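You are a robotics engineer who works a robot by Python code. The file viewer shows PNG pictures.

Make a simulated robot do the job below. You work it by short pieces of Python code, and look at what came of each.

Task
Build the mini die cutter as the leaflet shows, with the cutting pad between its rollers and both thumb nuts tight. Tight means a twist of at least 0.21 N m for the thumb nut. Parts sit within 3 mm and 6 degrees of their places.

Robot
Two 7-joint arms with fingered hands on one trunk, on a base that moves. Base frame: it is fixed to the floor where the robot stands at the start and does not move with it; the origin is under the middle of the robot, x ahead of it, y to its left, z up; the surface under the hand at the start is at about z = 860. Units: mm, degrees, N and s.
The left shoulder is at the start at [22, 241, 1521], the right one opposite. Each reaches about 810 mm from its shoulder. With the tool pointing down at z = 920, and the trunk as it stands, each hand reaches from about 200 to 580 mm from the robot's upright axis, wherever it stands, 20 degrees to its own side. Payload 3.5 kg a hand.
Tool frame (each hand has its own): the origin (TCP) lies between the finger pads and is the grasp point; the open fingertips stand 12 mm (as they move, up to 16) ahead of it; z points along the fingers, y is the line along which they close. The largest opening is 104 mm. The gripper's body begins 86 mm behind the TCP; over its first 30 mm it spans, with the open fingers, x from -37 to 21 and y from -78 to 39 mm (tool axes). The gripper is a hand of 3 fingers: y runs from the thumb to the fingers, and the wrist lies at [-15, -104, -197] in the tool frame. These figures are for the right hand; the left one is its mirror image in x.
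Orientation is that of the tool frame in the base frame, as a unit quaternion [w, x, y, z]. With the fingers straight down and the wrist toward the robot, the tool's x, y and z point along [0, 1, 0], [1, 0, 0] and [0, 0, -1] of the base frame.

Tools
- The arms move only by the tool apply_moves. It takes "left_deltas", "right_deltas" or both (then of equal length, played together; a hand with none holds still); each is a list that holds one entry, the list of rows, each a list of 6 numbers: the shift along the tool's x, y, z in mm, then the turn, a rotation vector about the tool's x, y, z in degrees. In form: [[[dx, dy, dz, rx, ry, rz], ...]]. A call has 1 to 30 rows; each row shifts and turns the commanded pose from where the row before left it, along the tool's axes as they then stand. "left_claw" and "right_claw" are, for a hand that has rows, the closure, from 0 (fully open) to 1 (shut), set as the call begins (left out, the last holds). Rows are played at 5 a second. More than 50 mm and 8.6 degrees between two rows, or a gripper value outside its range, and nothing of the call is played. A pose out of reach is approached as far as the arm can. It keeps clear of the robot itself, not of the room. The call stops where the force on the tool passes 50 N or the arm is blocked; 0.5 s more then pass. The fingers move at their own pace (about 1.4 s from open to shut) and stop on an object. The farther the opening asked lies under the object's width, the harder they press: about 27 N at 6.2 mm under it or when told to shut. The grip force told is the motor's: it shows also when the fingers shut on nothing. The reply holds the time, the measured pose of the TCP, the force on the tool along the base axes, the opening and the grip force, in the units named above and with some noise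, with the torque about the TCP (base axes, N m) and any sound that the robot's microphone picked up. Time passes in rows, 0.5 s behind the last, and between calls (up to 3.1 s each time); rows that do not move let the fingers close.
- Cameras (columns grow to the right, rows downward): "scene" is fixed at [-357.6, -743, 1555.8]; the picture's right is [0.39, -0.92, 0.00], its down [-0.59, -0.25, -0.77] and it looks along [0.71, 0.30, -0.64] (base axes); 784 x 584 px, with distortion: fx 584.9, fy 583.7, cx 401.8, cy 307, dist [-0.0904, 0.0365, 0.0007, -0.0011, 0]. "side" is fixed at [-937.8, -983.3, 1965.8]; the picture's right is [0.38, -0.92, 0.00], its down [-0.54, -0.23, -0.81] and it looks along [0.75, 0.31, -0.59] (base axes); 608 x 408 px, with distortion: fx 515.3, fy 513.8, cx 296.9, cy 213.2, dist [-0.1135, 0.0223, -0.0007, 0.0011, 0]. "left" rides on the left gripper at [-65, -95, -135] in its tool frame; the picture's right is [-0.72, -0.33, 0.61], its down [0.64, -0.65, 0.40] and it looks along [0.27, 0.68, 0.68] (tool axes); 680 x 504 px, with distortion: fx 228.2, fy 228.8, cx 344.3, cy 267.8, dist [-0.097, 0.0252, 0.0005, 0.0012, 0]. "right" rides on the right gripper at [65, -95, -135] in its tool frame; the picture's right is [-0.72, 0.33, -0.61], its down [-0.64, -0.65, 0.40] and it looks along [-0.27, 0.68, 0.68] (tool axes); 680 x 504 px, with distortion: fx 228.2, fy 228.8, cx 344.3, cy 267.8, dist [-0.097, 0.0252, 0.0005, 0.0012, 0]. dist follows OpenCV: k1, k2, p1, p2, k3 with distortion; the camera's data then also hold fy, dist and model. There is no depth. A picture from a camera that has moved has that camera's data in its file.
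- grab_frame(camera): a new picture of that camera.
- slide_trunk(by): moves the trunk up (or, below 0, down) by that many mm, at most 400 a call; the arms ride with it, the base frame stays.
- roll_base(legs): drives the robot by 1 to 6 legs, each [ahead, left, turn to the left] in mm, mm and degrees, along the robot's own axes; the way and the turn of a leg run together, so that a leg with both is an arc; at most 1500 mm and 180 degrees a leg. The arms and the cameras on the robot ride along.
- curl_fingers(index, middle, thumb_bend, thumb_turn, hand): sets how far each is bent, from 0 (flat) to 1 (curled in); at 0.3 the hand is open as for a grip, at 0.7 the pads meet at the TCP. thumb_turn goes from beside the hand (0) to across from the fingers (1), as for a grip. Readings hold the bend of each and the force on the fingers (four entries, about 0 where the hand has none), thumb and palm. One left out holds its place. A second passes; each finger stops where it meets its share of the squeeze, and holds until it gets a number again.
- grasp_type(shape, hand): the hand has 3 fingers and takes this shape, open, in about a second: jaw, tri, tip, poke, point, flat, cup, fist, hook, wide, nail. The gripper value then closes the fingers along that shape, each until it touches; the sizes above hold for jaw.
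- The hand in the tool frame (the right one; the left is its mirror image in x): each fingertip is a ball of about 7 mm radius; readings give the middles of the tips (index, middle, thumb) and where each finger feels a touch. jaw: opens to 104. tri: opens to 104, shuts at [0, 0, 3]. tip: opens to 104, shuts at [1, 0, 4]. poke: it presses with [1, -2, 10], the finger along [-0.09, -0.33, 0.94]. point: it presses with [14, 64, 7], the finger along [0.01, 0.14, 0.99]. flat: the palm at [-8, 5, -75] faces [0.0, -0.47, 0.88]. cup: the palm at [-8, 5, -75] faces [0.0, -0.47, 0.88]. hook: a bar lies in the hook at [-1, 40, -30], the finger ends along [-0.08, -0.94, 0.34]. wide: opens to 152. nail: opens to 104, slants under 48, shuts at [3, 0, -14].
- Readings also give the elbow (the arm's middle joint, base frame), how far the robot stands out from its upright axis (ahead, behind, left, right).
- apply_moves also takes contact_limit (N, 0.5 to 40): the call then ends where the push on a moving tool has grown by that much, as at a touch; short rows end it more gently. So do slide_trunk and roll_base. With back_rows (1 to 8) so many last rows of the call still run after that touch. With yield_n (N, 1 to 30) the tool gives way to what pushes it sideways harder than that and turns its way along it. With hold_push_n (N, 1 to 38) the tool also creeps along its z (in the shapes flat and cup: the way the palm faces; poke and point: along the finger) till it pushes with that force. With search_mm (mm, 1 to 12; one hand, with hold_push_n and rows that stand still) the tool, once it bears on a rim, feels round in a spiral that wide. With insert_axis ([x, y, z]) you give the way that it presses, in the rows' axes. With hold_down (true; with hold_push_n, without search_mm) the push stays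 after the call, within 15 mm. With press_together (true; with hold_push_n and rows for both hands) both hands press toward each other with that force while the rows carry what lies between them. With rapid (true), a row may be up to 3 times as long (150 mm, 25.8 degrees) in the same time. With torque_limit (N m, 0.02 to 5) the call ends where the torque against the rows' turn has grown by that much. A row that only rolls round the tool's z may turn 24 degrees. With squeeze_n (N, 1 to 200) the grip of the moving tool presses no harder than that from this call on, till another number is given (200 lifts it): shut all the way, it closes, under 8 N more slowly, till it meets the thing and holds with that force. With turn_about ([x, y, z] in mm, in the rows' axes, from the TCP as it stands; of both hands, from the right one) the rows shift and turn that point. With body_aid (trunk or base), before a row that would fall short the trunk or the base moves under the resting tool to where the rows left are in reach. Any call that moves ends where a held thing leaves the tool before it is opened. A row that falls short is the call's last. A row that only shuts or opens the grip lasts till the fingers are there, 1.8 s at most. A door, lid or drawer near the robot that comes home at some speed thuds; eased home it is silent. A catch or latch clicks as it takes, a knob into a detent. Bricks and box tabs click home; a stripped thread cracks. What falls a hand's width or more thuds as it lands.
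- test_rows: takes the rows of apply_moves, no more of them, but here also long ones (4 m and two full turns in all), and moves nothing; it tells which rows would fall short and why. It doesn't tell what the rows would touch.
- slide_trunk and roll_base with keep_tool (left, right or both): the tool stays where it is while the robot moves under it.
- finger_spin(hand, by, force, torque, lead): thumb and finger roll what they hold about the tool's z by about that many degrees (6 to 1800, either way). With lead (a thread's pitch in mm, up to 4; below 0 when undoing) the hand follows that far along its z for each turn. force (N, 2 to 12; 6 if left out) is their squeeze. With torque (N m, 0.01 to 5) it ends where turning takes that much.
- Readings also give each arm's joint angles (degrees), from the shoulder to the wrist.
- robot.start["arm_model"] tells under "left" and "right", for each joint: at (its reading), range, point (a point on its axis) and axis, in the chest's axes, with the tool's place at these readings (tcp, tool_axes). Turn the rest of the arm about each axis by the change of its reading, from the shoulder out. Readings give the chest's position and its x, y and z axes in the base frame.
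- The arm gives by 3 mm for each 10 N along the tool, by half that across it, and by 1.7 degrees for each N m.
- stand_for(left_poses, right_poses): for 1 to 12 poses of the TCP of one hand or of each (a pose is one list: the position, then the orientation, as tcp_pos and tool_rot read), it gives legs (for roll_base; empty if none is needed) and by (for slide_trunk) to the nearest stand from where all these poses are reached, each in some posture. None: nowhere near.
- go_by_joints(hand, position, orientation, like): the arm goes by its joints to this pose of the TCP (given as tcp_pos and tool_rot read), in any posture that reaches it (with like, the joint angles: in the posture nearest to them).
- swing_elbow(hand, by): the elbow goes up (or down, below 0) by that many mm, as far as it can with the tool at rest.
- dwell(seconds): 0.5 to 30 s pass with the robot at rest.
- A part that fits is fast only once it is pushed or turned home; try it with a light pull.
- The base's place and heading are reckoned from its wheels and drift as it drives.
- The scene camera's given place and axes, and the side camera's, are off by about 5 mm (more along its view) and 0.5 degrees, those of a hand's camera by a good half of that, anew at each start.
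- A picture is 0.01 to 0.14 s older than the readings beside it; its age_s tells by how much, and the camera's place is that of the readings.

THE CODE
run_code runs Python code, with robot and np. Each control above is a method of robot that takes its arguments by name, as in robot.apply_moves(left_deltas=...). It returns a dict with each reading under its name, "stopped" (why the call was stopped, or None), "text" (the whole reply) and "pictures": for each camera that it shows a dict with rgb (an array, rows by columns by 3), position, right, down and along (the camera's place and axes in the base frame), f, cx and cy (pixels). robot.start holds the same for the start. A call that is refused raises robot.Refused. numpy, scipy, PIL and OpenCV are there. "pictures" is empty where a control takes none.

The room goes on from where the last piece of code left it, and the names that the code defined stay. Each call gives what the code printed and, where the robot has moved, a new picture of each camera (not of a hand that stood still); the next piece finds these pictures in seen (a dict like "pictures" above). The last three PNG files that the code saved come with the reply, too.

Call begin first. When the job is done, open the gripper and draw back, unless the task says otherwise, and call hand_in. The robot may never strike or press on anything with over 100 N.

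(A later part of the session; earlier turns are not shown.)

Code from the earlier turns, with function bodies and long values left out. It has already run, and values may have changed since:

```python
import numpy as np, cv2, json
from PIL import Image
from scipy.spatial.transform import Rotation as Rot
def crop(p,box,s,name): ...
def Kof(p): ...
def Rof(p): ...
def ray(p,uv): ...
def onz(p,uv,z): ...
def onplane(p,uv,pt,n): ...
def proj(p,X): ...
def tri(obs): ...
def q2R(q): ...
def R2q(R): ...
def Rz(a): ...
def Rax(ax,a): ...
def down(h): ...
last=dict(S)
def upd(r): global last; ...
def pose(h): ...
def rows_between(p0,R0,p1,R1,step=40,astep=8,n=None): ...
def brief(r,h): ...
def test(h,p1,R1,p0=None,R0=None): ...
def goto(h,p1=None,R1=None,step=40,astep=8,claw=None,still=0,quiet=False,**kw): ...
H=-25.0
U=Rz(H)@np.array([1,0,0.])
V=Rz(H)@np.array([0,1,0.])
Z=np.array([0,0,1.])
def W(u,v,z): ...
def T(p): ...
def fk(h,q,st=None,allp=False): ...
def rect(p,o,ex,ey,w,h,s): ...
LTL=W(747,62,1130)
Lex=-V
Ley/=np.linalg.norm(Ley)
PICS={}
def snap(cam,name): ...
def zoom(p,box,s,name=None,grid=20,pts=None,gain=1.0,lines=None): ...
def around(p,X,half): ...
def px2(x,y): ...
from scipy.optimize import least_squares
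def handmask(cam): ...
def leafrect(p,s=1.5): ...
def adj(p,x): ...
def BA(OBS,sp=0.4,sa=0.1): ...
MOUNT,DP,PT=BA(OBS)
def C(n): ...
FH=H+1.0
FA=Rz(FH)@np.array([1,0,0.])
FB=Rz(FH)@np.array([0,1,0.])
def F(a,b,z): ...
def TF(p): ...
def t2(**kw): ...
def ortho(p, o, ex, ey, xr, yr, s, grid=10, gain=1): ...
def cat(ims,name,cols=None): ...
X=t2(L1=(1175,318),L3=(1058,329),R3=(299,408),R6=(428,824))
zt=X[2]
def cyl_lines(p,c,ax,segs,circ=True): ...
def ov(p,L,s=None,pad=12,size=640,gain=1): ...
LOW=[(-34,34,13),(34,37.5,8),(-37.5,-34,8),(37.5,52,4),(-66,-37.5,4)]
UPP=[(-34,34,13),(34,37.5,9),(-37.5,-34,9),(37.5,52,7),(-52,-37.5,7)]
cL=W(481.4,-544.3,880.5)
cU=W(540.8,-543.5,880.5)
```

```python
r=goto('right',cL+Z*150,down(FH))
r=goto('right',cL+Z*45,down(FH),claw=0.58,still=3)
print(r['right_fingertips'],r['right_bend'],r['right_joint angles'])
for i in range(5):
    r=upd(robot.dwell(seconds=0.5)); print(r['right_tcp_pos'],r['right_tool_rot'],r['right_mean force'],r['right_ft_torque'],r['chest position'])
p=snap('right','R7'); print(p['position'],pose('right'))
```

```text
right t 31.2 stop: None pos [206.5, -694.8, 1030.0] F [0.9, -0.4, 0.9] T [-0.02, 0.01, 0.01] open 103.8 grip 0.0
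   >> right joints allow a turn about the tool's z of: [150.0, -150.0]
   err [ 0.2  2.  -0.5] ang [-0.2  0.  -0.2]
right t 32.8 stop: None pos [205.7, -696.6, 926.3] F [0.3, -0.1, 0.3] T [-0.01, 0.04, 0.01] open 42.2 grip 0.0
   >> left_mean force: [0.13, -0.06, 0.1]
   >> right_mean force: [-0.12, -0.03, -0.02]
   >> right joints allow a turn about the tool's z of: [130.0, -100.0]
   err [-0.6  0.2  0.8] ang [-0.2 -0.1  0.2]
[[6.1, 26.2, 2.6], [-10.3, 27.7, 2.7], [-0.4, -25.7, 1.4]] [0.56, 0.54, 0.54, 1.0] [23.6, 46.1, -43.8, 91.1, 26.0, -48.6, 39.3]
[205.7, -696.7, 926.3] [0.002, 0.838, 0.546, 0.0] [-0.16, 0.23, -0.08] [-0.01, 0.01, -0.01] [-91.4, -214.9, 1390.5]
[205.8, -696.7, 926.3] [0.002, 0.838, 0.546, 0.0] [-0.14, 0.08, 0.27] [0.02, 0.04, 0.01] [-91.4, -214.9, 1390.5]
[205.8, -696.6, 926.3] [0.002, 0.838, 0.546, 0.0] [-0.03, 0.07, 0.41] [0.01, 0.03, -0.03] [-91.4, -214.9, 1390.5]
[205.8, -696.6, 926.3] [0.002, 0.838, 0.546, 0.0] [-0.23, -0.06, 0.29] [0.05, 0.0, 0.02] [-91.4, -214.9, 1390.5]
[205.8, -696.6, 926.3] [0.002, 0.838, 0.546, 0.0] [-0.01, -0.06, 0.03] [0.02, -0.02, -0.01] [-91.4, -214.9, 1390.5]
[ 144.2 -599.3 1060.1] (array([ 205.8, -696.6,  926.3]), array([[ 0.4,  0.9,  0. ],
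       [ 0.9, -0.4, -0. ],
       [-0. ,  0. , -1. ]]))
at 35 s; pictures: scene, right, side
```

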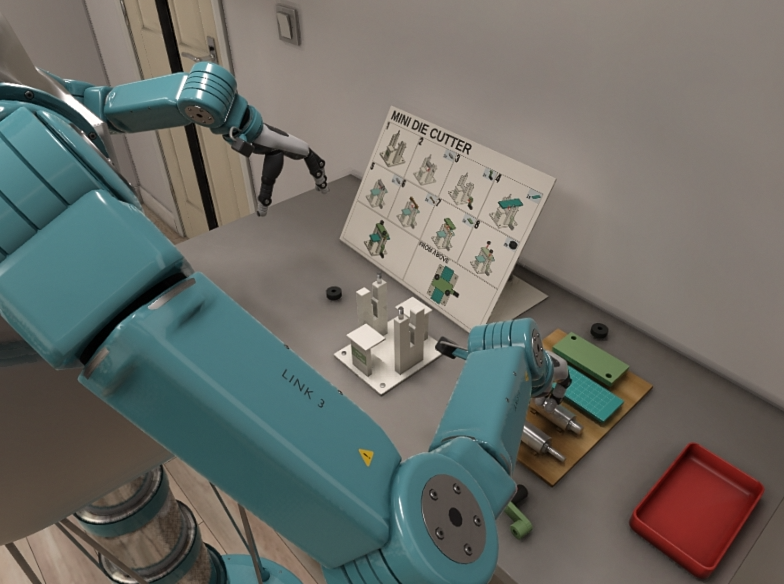

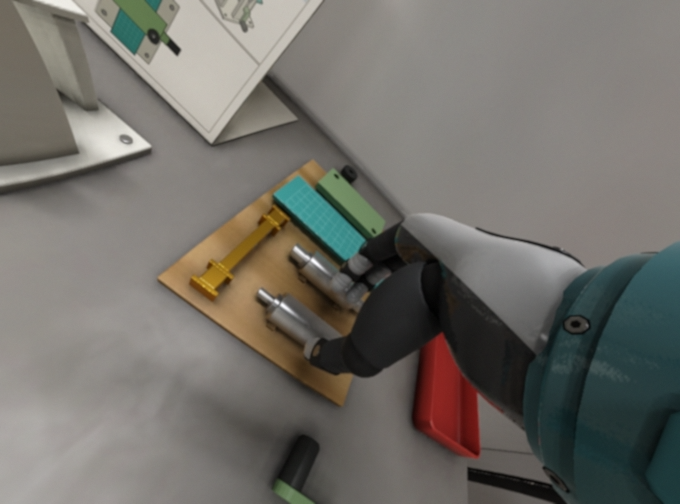

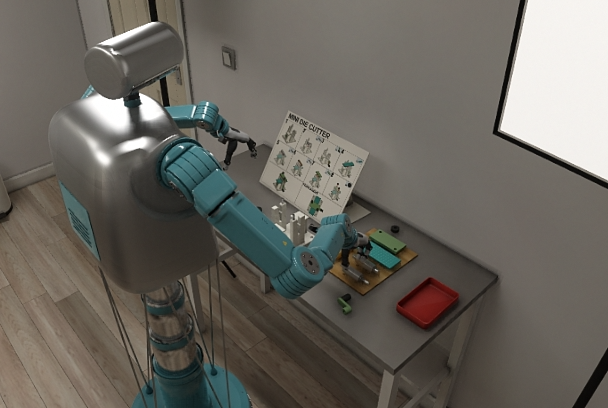

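```python
def fine(h,p1,R1,tol=0.35,n=3,**kw):
    for i in range(n):
        p,R=pose(h)
        if np.linalg.norm(p-p1)<tol and np.degrees(Rot.from_matrix(R@R1.T).magnitude())<0.25: break
        r=goto(h,p1,R1,still=1,quiet=True,**kw)
        if r['stopped']: print('STOP',r['stopped']);break
    p,R=pose(h); print('fine err',np.round(TF(p)-TF(p1),2).tolist(),np.round(np.degrees(Rot.from_matrix(R@R1.T).as_rotvec()),2).tolist(),'F',last[h+'_ft_force'])
def grip(h,c,n=3,**kw):
    r=upd(robot.apply_moves(**{h+'_deltas':[[[0.]*6]*n],h+'_claw':c},**kw)); brief(r,h); print('   tips',r[h+'_fingertips'],'ff',r[h+'_finger forces']); return r
r=goto('right',cL+Z*0.5,down(FH),step=8,contact_limit=6)
if not r['stopped']:
    fine('right',cL+Z*0.5,down(FH))
    snap('right','R8')
    r=grip('right',1.0)
    snap('right','R9')
    cat([ov(C(n),cyl_lines(C(n),cL,FB,LOW)) for n in ('R8','R9')],'a.png',2)
```

```text
right t 37.7 stop: None pos [205.6, -697.1, 880.7] F [-3.1, 1.2, 1.8] T [-0.08, -0.1, -0.02] open 43.5 grip 0.1
   >> right_touch: [-, [-10.6, 49.2, -7.4], -]
   >> right joints allow a turn about the tool's z of: [120.0, -20.0]
   err [-0.7 -0.3 -0.3] ang [0.1 0.1 0.2]
fine err [-0.42, 0.53, -0.2] [-0.03, 0.25, -0.24] F [-3.1, 1.6, 1.2]
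right t 42.4 stop: None pos [207.1, -695.7, 880.3] F [0.7, 0.5, 0.3] T [-0.04, -0.08, 0.06] open 21.3 grip 27.0
   >> left_mean force: [0.07, 0.19, 0.04]
   >> right_mean force: [0.23, -0.19, 0.32]
   >> right_touch: [[4.7, 15.4, 3.2], [-11.0, 14.2, 1.8], [0.1, -11.5, 0.6]]
   >> right joints allow a turn about the tool's z of: [110.0, -20.0]
   tips [[5.1, 18.4, 2.0], [-12.9, 18.3, 4.1], [-0.1, -17.3, 2.3]] ff [18.6, 8.2, 0.0, 0.0, 22.6, 0.0]
at 42 s; pictures: scene, right, side, a.png
```

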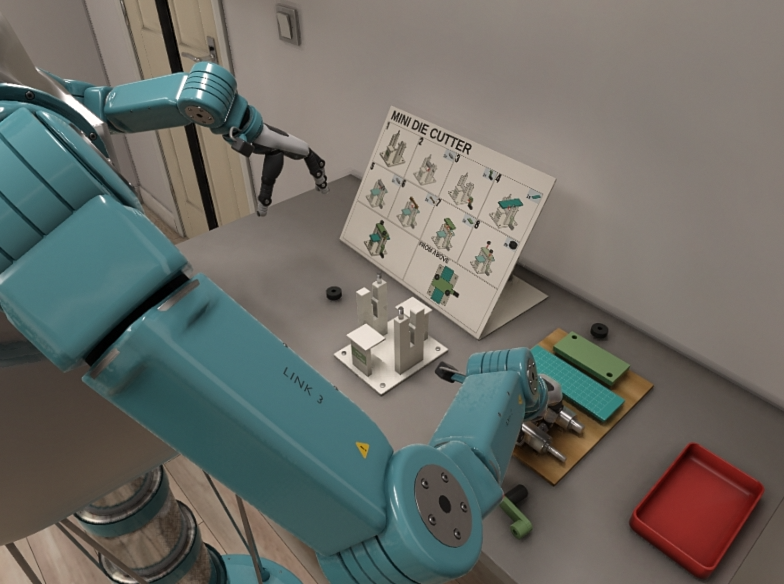

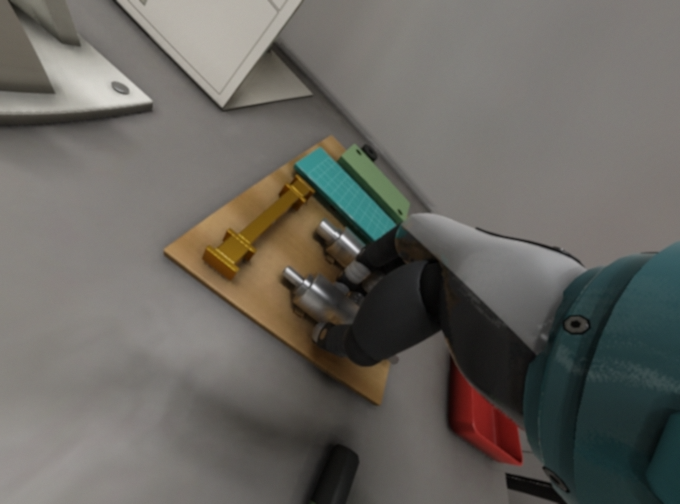

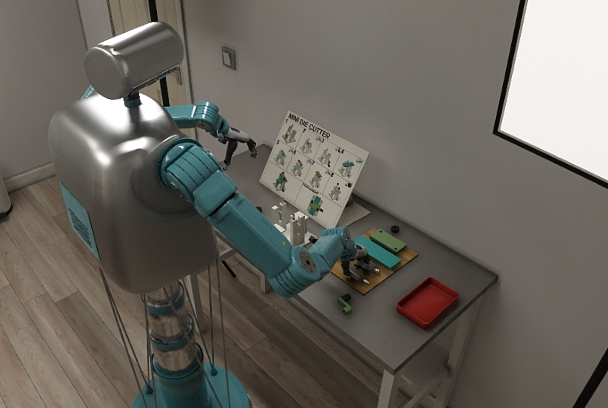

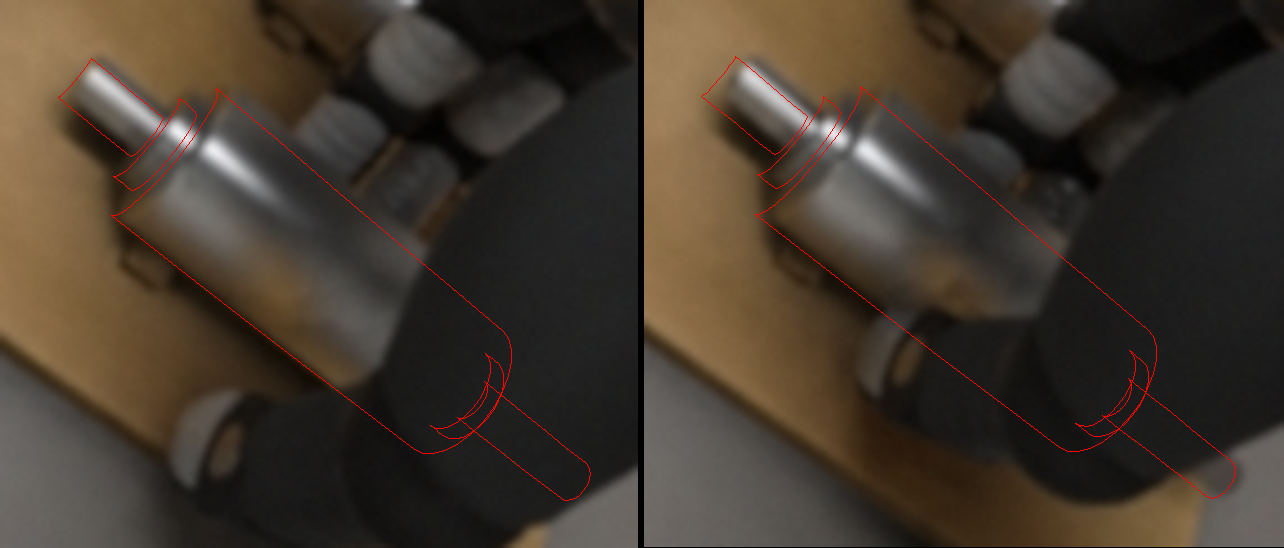

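```python
pg,Rg=pose('right'); print('in hand',Rg.T@(cL-pg))
r=goto('right',pg+Z*30,Rg,step=8,still=3); print(r['right_fingertips'],r['right_touch'])
r=goto('right',np.r_[pg[:2],1035],Rg,step=30)
r=goto('right',F(0,0,1035),down(FH),step=30,still=2)
print(r['right_fingertips'],r['right_touch'])
r=goto('left',W(520,-110,960),down(H-30),still=2)
snap('left','L4');snap('right','R10')
Image.fromarray(PICS['L4']['rgb']).resize((1360,1008),Image.BICUBIC).save('a.png')
```

```text
in hand [-1.3 -0.3 -0.2]
right t 43.9 stop: None pos [205.9, -697.9, 909.2] F [0.5, 0.6, -2.9] T [0.04, -0.02, -0.01] open 21.4 grip 27.1
   >> left_mean force: [0.15, 0.28, 0.13]
   >> right_mean force: [-0.16, -0.16, -3.51]
   >> right_touch: [[4.5, 13.6, 3.2], [-10.2, 13.4, 2.4], [0.5, -12.3, 1.1]]
   >> right joints allow a turn about the tool's z of: [130.0, -30.0]
   err [-1.2 -2.2 -1.1] ang [-0.1  0.1  0. ]
[[4.0, 17.7, 2.8], [-11.0, 17.4, 2.7], [-0.1, -17.3, 2.3]] [[4.5, 13.6, 3.2], [-10.2, 13.4, 2.4], [0.5, -12.3, 1.1]]
right t 45.4 stop: None pos [206.0, -694.8, 1037.0] F [0.5, -0.8, -3.4] T [0.05, 0.0, -0.01] open 21.2 grip 27.1
   >> right_touch: [[4.0, 12.8, 1.9], [-10.7, 14.2, 2.0], [-0.1, -12.3, 1.1]]
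   >> right joints allow a turn about the tool's z of: [150.0, -140.0]
   err [-1.1  0.9  2. ] ang [-0.2  0.   0. ]
right t 48.1 stop: None pos [298.2, -439.0, 1036.5] F [-0.5, -0.5, -4.1] T [0.01, -0.04, -0.01] open 20.8 grip 27.1
   >> left_mean force: [-0.15, -0.41, 0.08]
   >> right_mean force: [0.0, 0.48, -3.62]
   >> right_touch: [[5.2, 13.4, 1.9], [-12.0, 14.7, 2.0], [0.5, -12.5, 0.3]]
   >> right joints allow a turn about the tool's z of: [50.0, -160.0]
   err [2.1 1.3 1.5] ang [ 0.1 -0.5 -0.1]
[[5.6, 17.9, 4.1], [-12.4, 17.9, 4.8], [0.3, -16.1, 1.7]] [[5.2, 13.4, 1.9], [-12.0, 14.7, 2.0], [0.5, -12.5, 0.3]]
left t 49.6 stop: None pos [423.4, -319.9, 961.3] F [-0.5, -0.6, 0.8] T [-0.01, -0.01, -0.02] open 103.5 grip 0.1
   >> left_mean force: [0.59, -0.7, -0.51]
   >> right_mean force: [-0.04, -0.05, -3.36]
   >> right_touch: [[4.6, 14.3, 2.8], [-12.0, 13.8, 1.7], [-1.2, -12.0, -0.2]]
   >> left joints allow a turn about the tool's z of: [70.0, -120.0]
   err [-1.4 -0.4  1.3] ang [-0.2 -0.2  0.2]
at 50 s; pictures: scene, right, left, side, a.png
```

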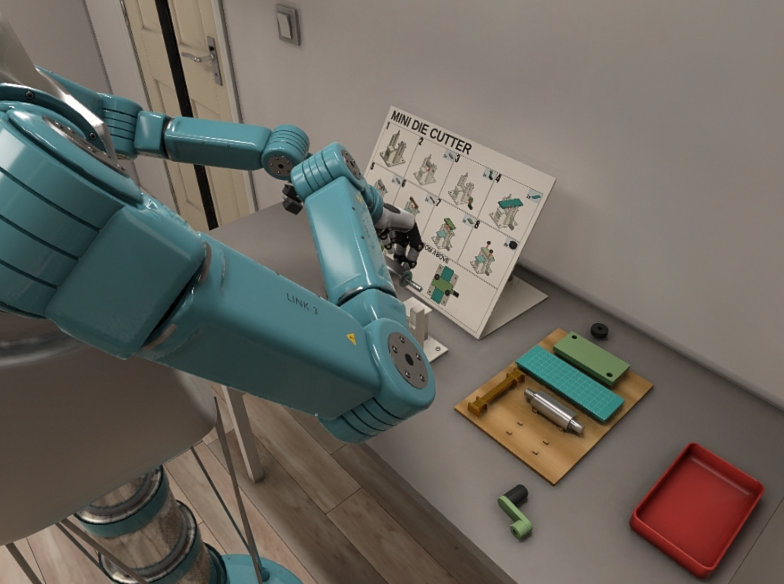

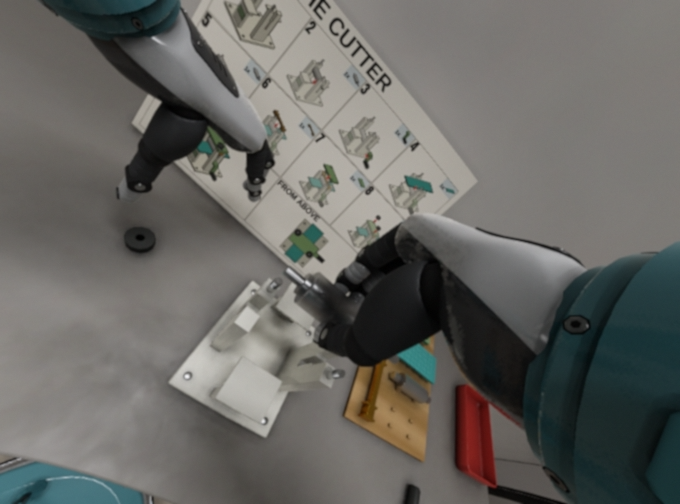

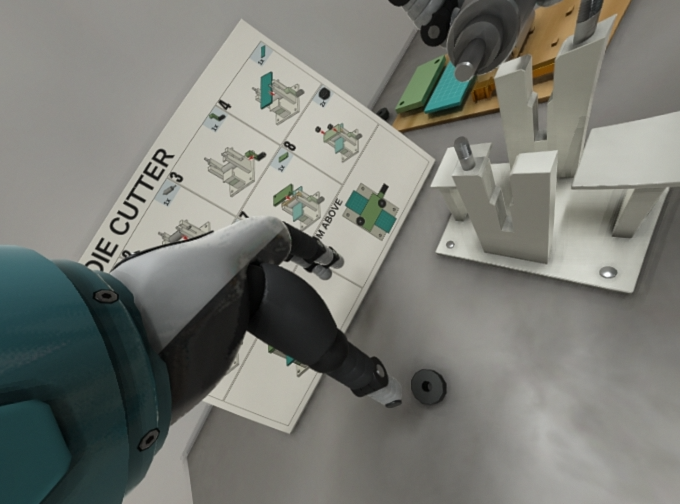

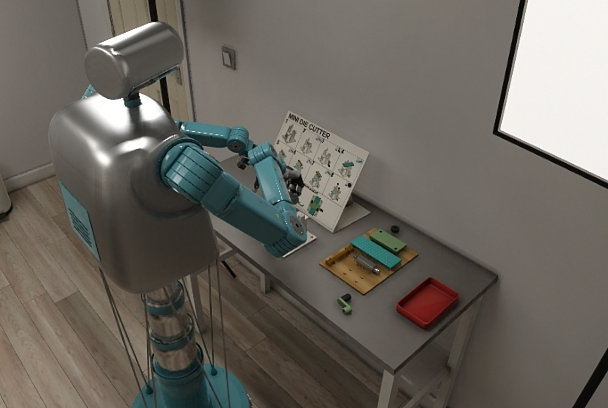

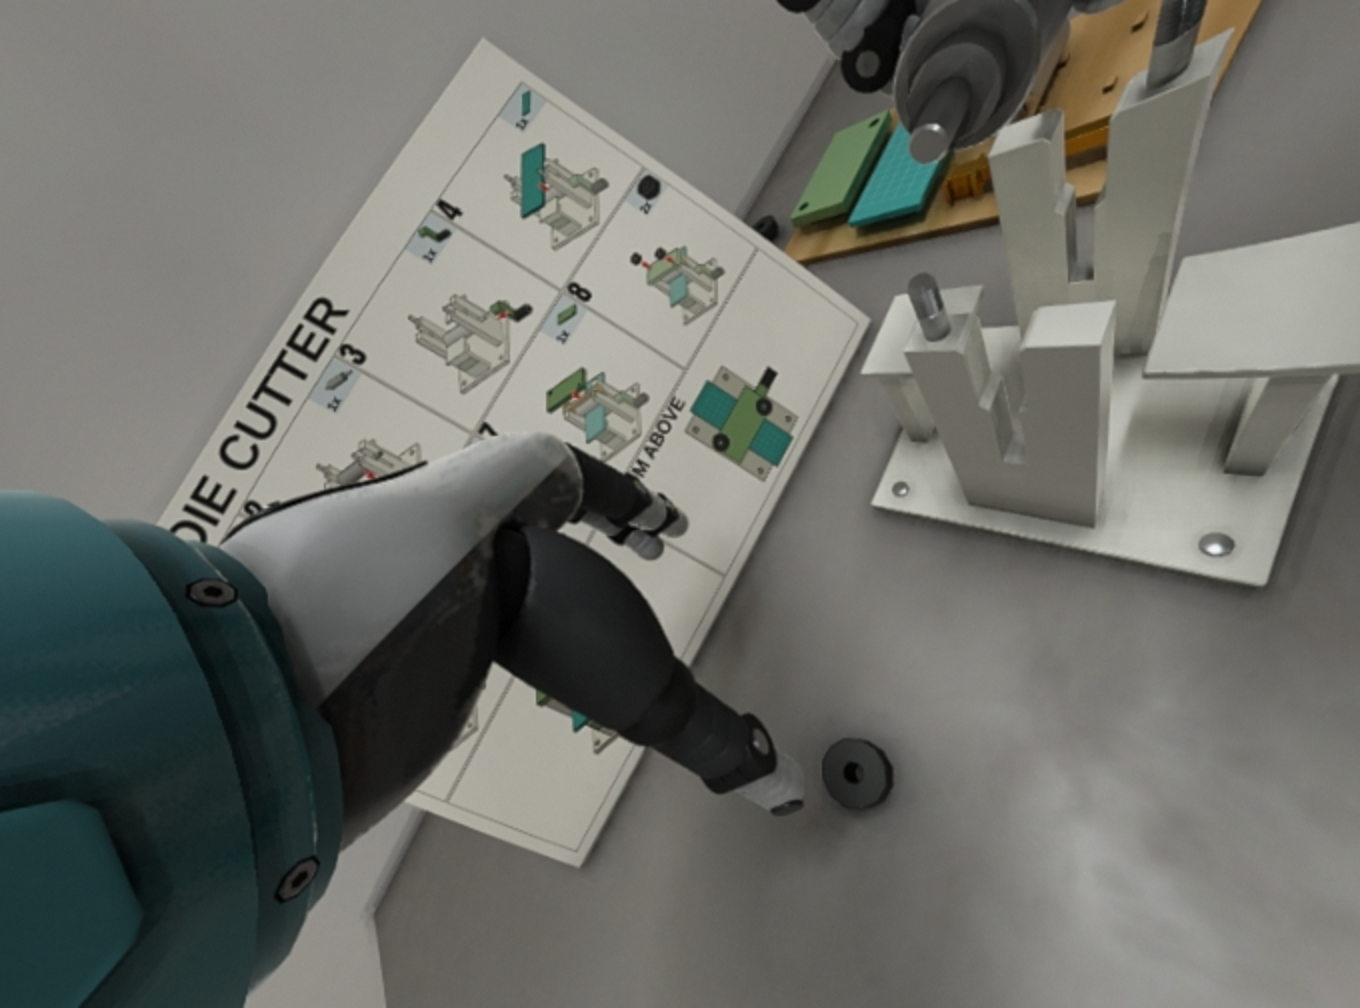

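```python
r=goto('left',W(550,-30,1040),down(H-35),still=2)
snap('left','L5')
pr,Rr=pose('right')
a=ortho(C('L5'),pr+Rr[:,0]*3,Rr[:,1],-Rr[:,2],(-70,70),(-30,100),6,gain=1.8)
cat([a],'a.png')
cin=np.array([-1.3,0.3,0.0])
cat([ov(C(n),cyl_lines(C(n),pr+Rr@cin,Rr[:,0],LOW),gain=1.5) for n in ('L4','L5','R10')],'b.png',2)
```

```text
left t 50.7 stop: None pos [487.9, -260.6, 1038.9] F [-0.2, -0.1, -0.9] T [0.05, -0.02, 0.03] open 103.5 grip 0.0
   >> left_mean force: [0.1, 0.31, 0.18]
   >> right_mean force: [0.08, 0.22, -3.42]
   >> right_touch: [[5.4, 13.8, 2.0], [-11.8, 15.1, 2.4], [-0.7, -12.6, -0.8]]
   >> left joints allow a turn about the tool's z of: [60.0, -140.0]
   err [ 2.1 -1.  -1.1] ang [-0.1 -0.1  0. ]
at 51 s; pictures: scene, left, side, a.png, b.png
```

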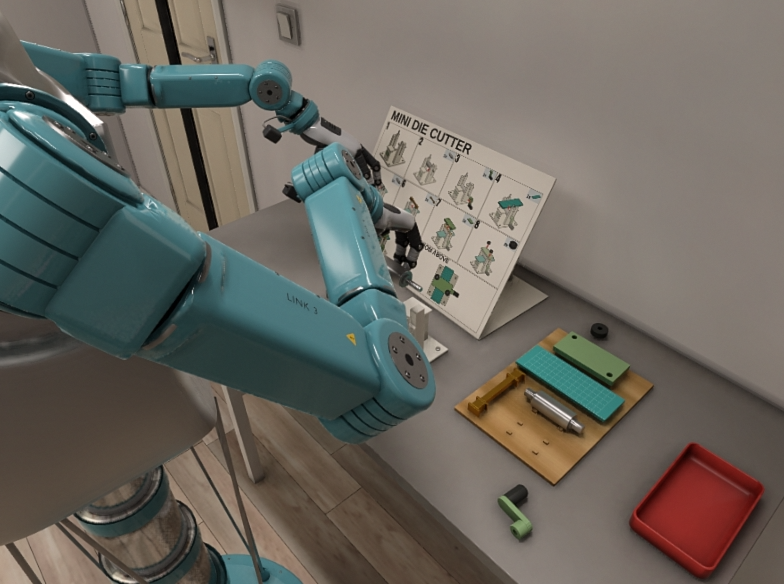

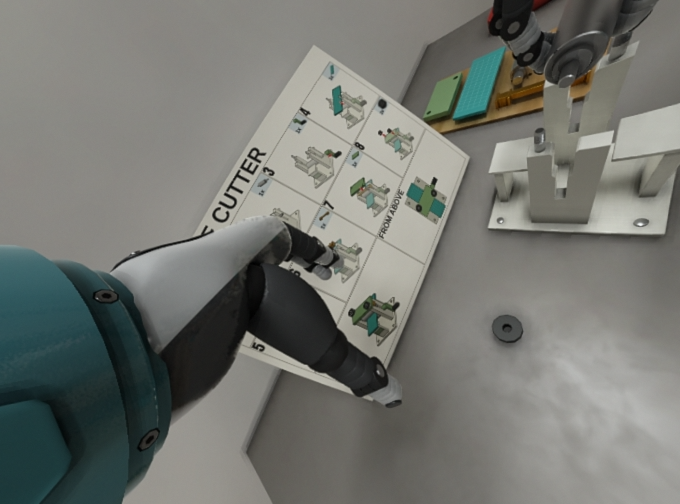

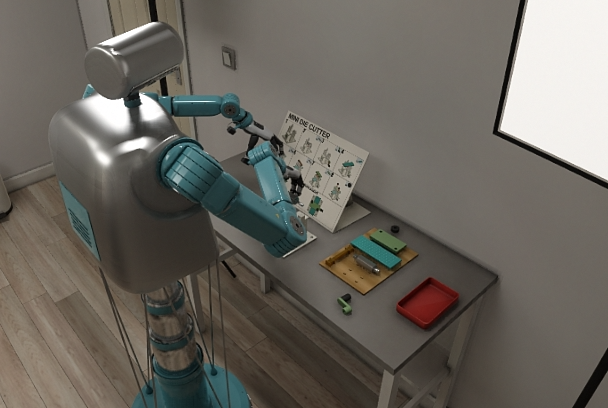

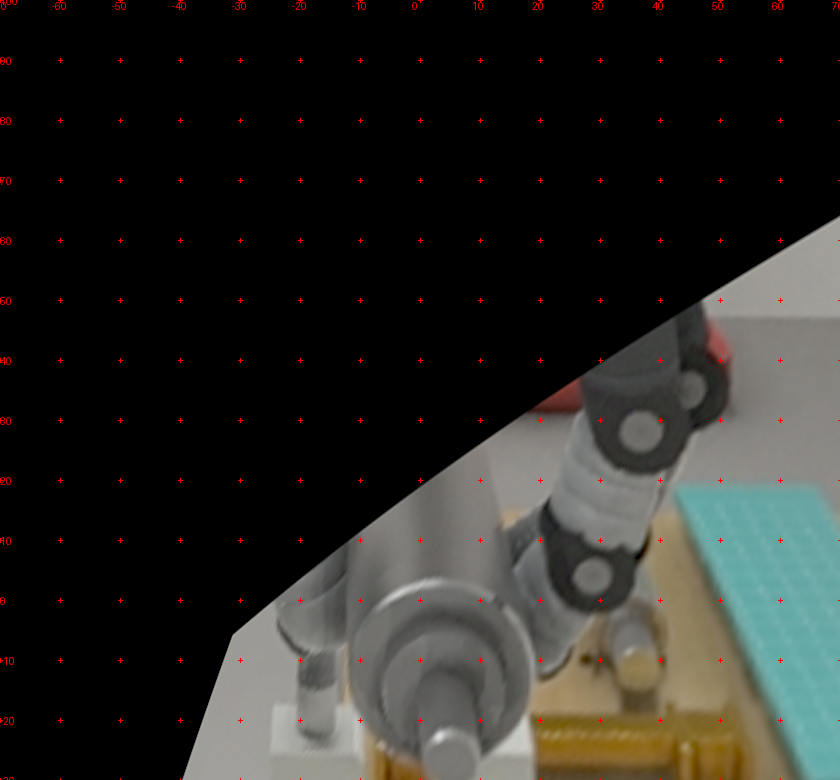

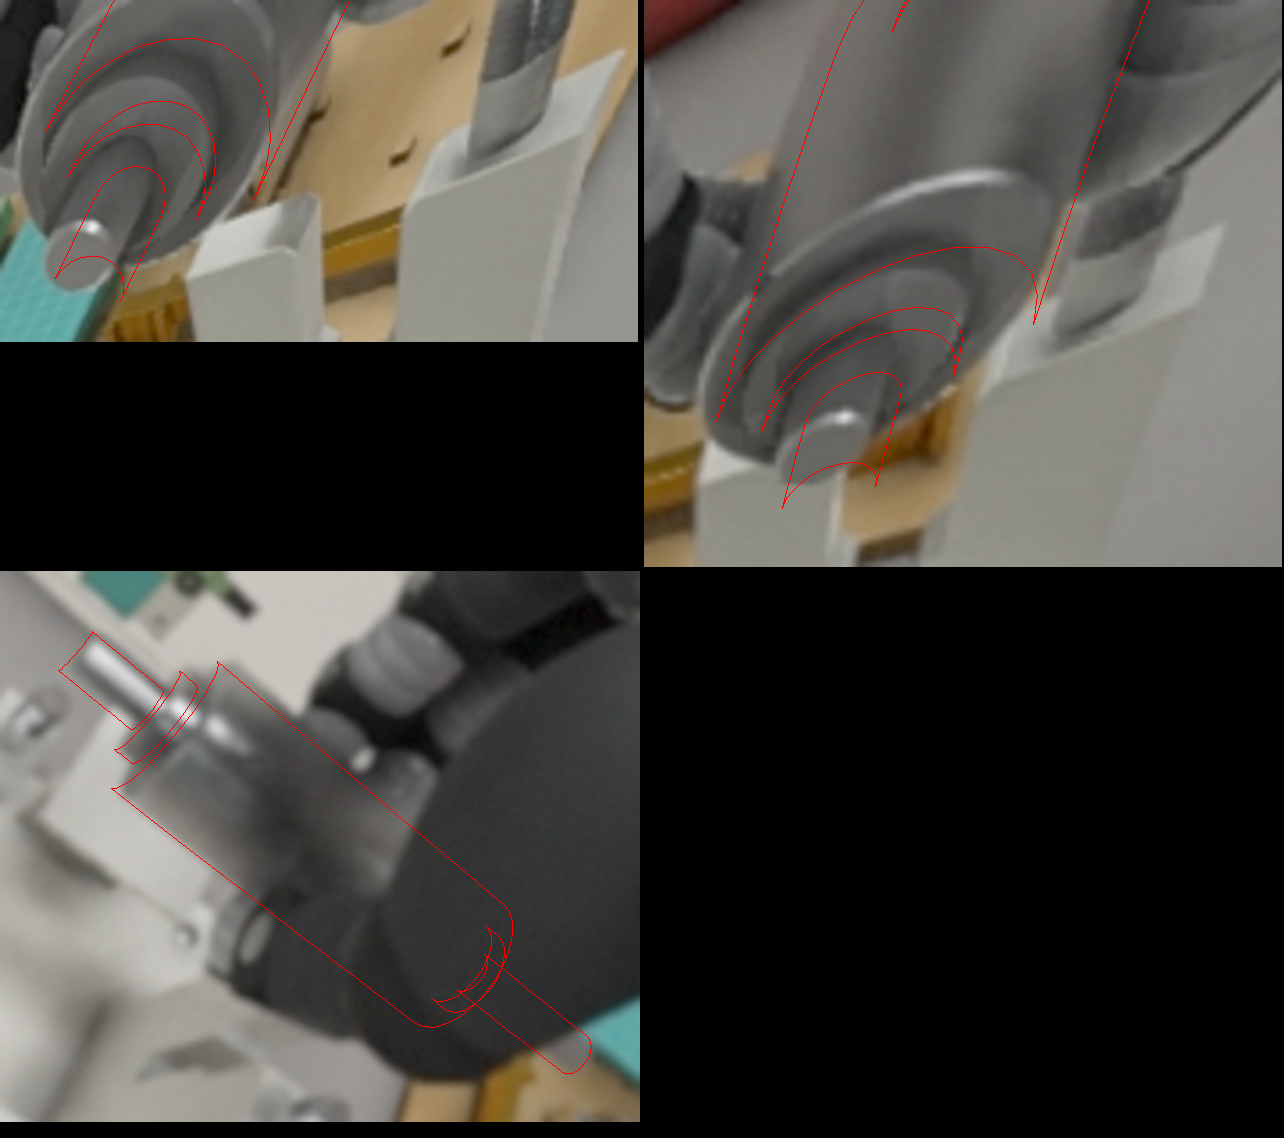

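```python
LK=[k for k in PT if '_' in k]
A=np.array([PT[k] for k in LK]); LC=A.mean(0); n_=np.linalg.svd(A-LC)[2]; print('leaf flatness',np.std((A-LC)@n_[2]))
LN=n_[2]; LX=Lex-LN*(Lex@LN); LX/=np.linalg.norm(LX); LY=Ley-LN*(Ley@LN)-LX*(Ley@LX); LY/=np.linalg.norm(LY)
LO=LTL-LN*((LTL-LC)@LN)
def leafrect2(p,s=1.5):
    a=rect(p,LO,LX,LY,420,305,s); q=dict(p); q['rgb']=handmask(p['cam'])*255; m=rect(q,LO,LX,LY,420,305,s)>200
    return cv2.GaussianBlur(cv2.cvtColor(a,cv2.COLOR_RGB2GRAY),(0,0),1.3),m
REF={n:leafrect2(C(n))[0] for n in ('L1','Lb')}
def leafobs(p):
    g2,m2=leafrect2(p); s=1.5;hw=18;sr=12; out=[]
    for k in LK:
        g=REF[k.split('_')[0]]; x=int(round((PT[k]-LO)@LX*s)); y=int(round((PT[k]-LO)@LY*s))
        if min(x,y)<hw+sr or x>=g.shape[1]-hw-sr or y>=g.shape[0]-hw-sr: continue
        res=cv2.matchTemplate(g2[y-hw-sr:y+hw+sr+1,x-hw-sr:x+hw+sr+1],g[y-hw:y+hw+1,x-hw:x+hw+1],cv2.TM_CCOEFF_NORMED)
        iy,ix=np.unravel_index(res.argmax(),res.shape)
        if res.max()<0.85 or min(ix,iy)<1 or max(ix,iy)>2*sr-1: continue
        if not m2[y+iy-sr-hw:y+iy-sr+hw+1,x+ix-sr-hw:x+ix-sr+hw+1].all(): continue
        dx=.5*(res[iy,ix-1]-res[iy,ix+1])/(res[iy,ix-1]-2*res[iy,ix]+res[iy,ix+1]);dy=.5*(res[iy-1,ix]-res[iy+1,ix])/(res[iy-1,ix]-2*res[iy,ix]+res[iy+1,ix])
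        out.append((LO+LX*x/s+LY*y/s,proj(p,LO+LX*(x+ix-sr+dx)/s+LY*(y+iy-sr+dy)/s)[0]))
    return out
def register(n,extra=[],sp=1.5,sa=0.2):
    DP.pop(n,None); p=C(n); ob=leafobs(p)+list(extra)*3
    if len(ob)<3: print(n,'no leaflet'); return
    X=np.array([o[0] for o in ob]);uv=np.array([o[1] for o in ob])
    f=lambda x:np.r_[((proj(adj(p,x),X)-uv)/.4).ravel(),x/np.array([sp]*3+[sa]*3)]
    r=least_squares(f,np.zeros(6),loss='soft_l1',f_scale=2); DP[n]=r.x; q=C(n)
    print(n,len(ob),'rms',round(float(np.sqrt((f(r.x)[:-6]**2).mean())*.4),2),'shift(frame axes)',np.round(TF(q['position'])-TF(p['position']),2).tolist(),'rot',np.round(r.x[3:],2).tolist())
def seg(p,a,b): return proj(p,np.linspace(a,b,6))
def poly(p,P,close=True): 
    P=list(P); return [seg(p,P[i],P[(i+1)%len(P)]) for i in range(len(P)-(0 if close else 1))]
ZT=979.5
def frame_lines(p):
    L=[]
    for sb in (1,-1):
        for sa in (1,-1): L+=poly(p,[F(sa*9,sb*38.3,ZT),F(sa*26,sb*38.3,ZT),F(sa*26,sb*52.2,ZT),F(sa*9,sb*52.2,ZT)])
        cb=TF(p['position'])[1]; b=sb*45.2+7*np.sign(cb-sb*45.2)
        L+=poly(p,[F(-7.3,b,ZT-2),F(-7.3,b,951),F(-4.3,b,949),F(-4.3,b,915),F(4.3,b,915),F(4.3,b,949),F(7.3,b,951),F(7.3,b,ZT-2)],False)
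        L+=poly(p,[F(sb*32,23.6,932),F(sb*72,23.6,932),F(sb*72,-23.6,932),F(sb*32,-23.6,932)])
        L+=cyl_lines(p,F(sb*17,sb*45.2,0),Z,[(ZT,1001,3.8)])
    return L
for n in ('L4','L5','R10'): register(n)
cat([ov(C(n),frame_lines(C(n))+cyl_lines(C(n),pr+Rr@cin,Rr[:,0],LOW),gain=1.) for n in ('L4','L5','R10')],'b.png',2)
```

```text
leaf flatness 0.21609252665562406
L4 36 rms 0.05 shift(frame axes) [-0.33, -0.61, -0.17] rot [-0.01, 0.06, -0.02]
L5 39 rms 0.06 shift(frame axes) [-0.63, 0.57, -1.24] rot [-0.01, 0.09, 0.01]
R10 38 rms 0.1 shift(frame axes) [0.97, -1.84, 0.0] rot [-0.02, 0.06, 0.01]
at 51 s; pictures: b.png
```

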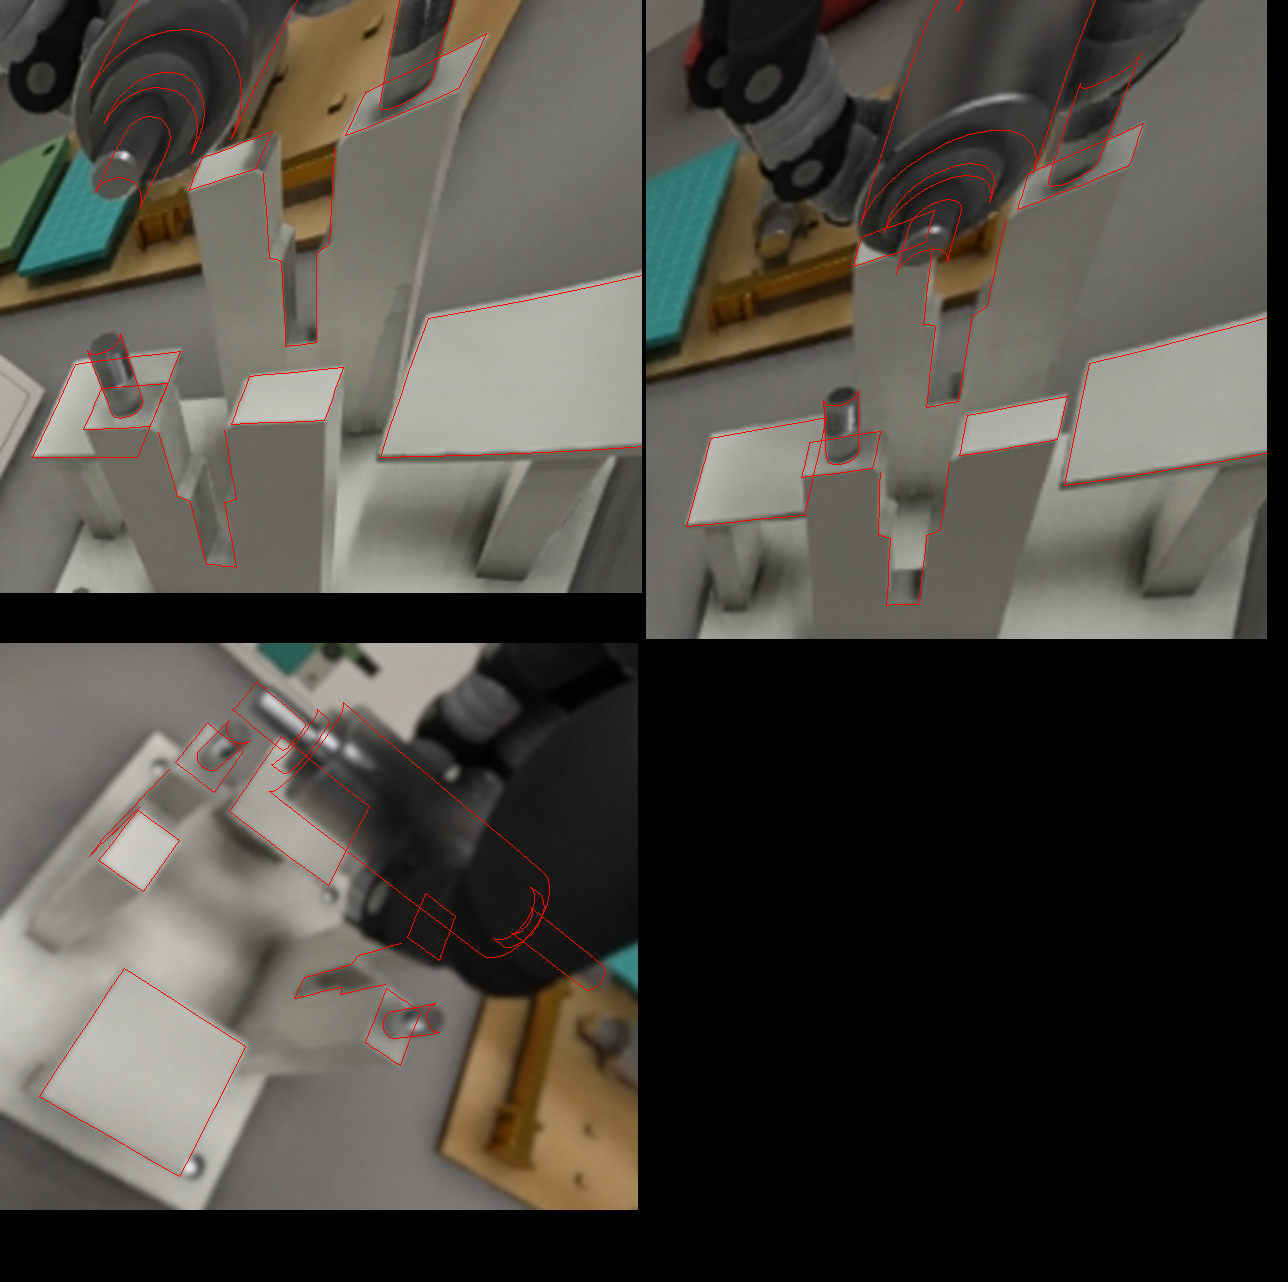

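```python
def truetool(n):
    p0=adj(PICS[n],MOUNT[PICS[n]['cam']]); p1=C(n); t,R=PICS[n]['tool']
    M=Rof(p1).T@Rof(p0); return p1['position']+M@(t-p0['position']),M@R
pt,Rt=truetool('R10'); print(TF(pt),TF(pr))
cat([zoom(PICS['L4'],(445,52,485,92),14,grid=5),zoom(PICS['L5'],(546,60,586,100),14,grid=5)],'a.png')
cat([ov(C(n),cyl_lines(C(n),pt+Rt@cin,Rt[:,0],LOW),gain=1.5) for n in ('L4','L5','R10')],'b.png',2)
```

```text
[   2.8    0.1 1036.3] [   1.6    1.9 1036.1]
at 51 s; pictures: a.png, b.png
```

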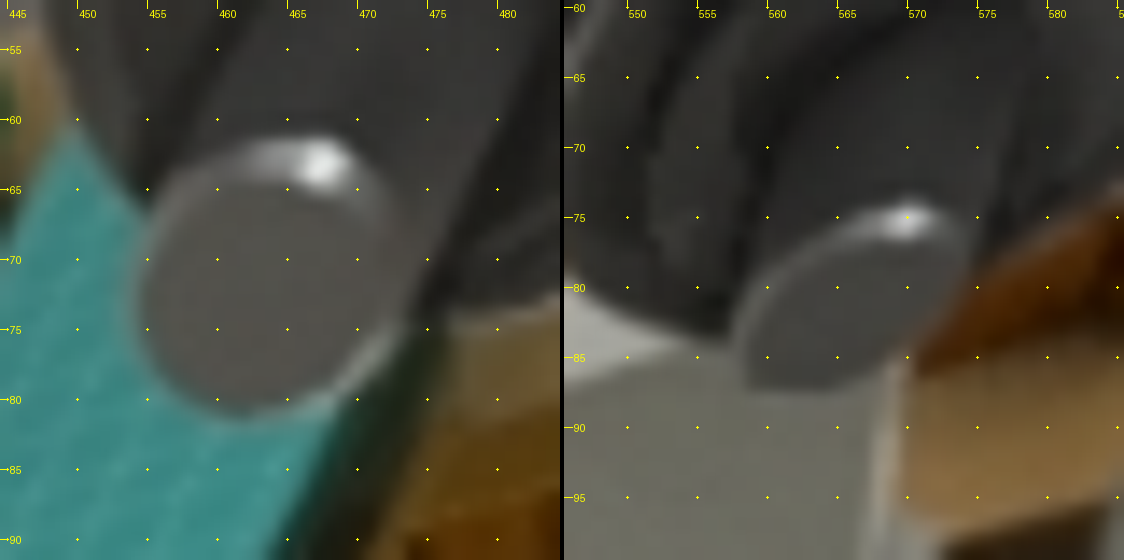

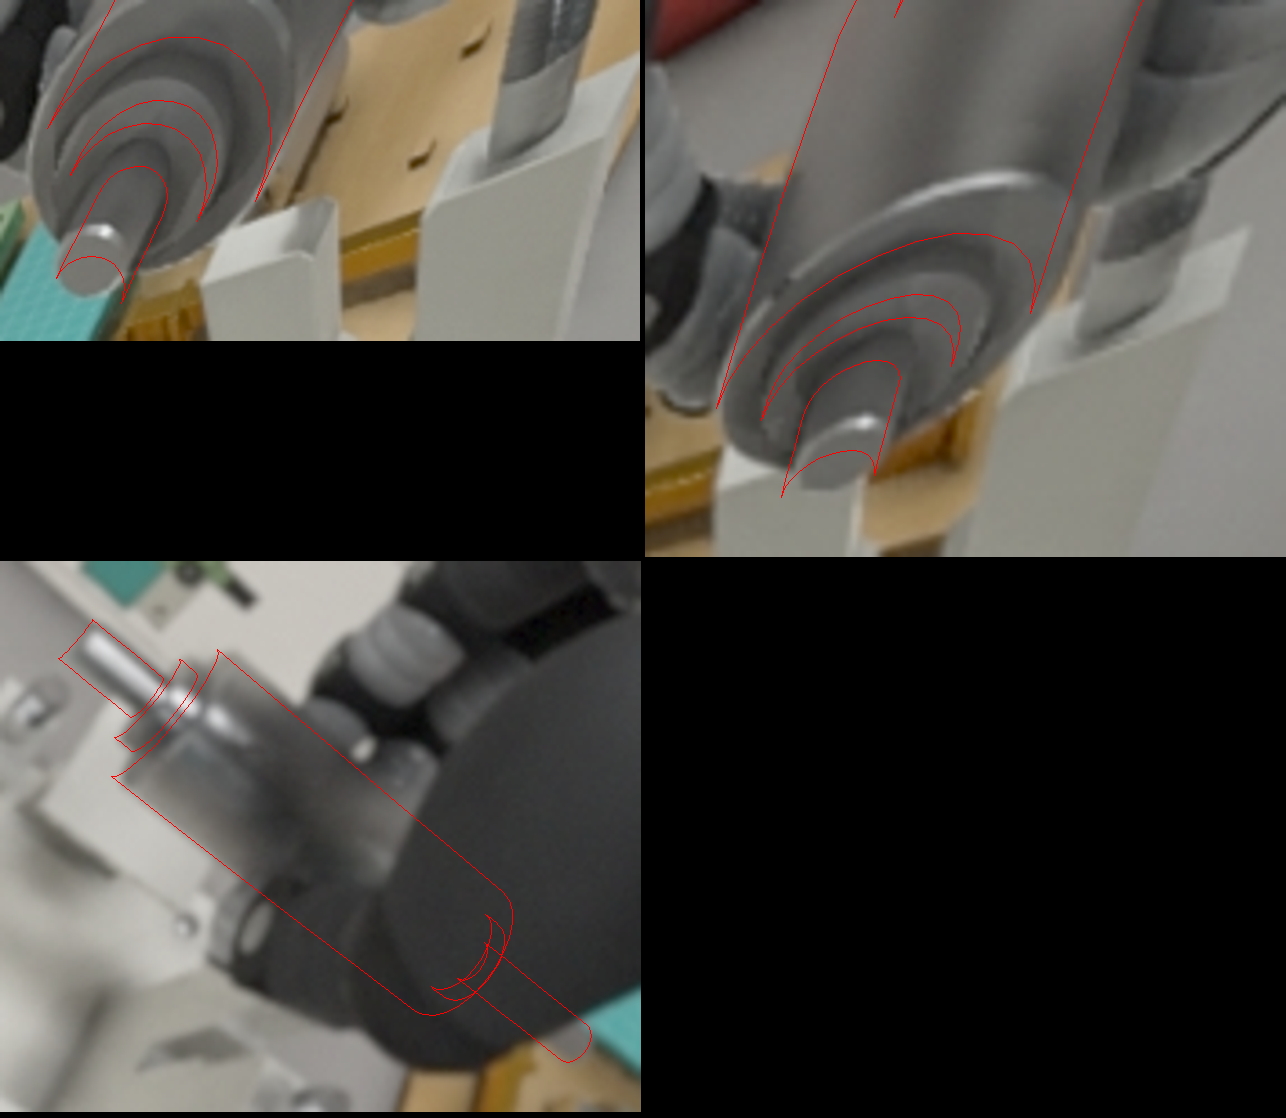

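```python
e0=proj(C('R10'),pt+Rt@cin+Rt[:,0]*52)[0]; print(e0)
X,e=tri([(C('L4'),(463.3,71.5)),(C('L5'),(566,81))]); print(TF(X),e,Rt.T@(X-pt))
X,e=tri([(C('L4'),(463.3,71.5)),(C('L5'),(566,81)),(C('R10'),e0+np.array([1.3,0]))]); print(TF(X),e,Rt.T@(X-pt))
r=goto('left',W(400,-110,1010),down(H+0),still=2); snap('left','L6'); register('L6'); snap('right','R11'); register('R11')
pt,Rt=truetool('R11'); print(TF(pt),TF(pose('right')[0]))
cat([ov(C(n),cyl_lines(C(n),pt+Rt@cin,Rt[:,0],LOW),gain=1.5) for n in ('L6','R11')],'b.png',2)
```

```text
[283.4 268.9]
[   2.1   50.6 1039.7] [0.1, 0.1] [50.5 -0.7 -3.2]
[   2.1   50.3 1039.4] [0.2, 0.1, 0.3] [50.2 -0.8 -3. ]
left t 52.3 stop: None pos [314.5, -266.8, 1010.3] F [0.1, 0.1, -0.2] T [-0.05, -0.01, 0.0] open 103.5 grip 0.0
   >> left_mean force: [-0.02, 0.26, 0.18]
   >> right_mean force: [0.24, 0.05, -3.31]
   >> right_touch: [[5.7, 13.6, 1.7], [-12.2, 13.6, 1.8], [-1.6, -11.5, 0.9]]
   >> left joints allow a turn about the tool's z of: [240.0, -40.0]
   err [-1.5  1.9  0.3] ang [ 0.3  0.3 -0.1]
L6 54 rms 0.05 shift(frame axes) [-0.37, -0.37, -0.56] rot [-0.01, 0.09, -0.05]
R11 39 rms 0.1 shift(frame axes) [1.07, -1.81, -0.09] rot [-0.03, 0.07, 0.01]
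[   2.9    0.2 1036.2] [   1.9    2.2 1036.2]
at 52 s; pictures: scene, left, side, b.png
```

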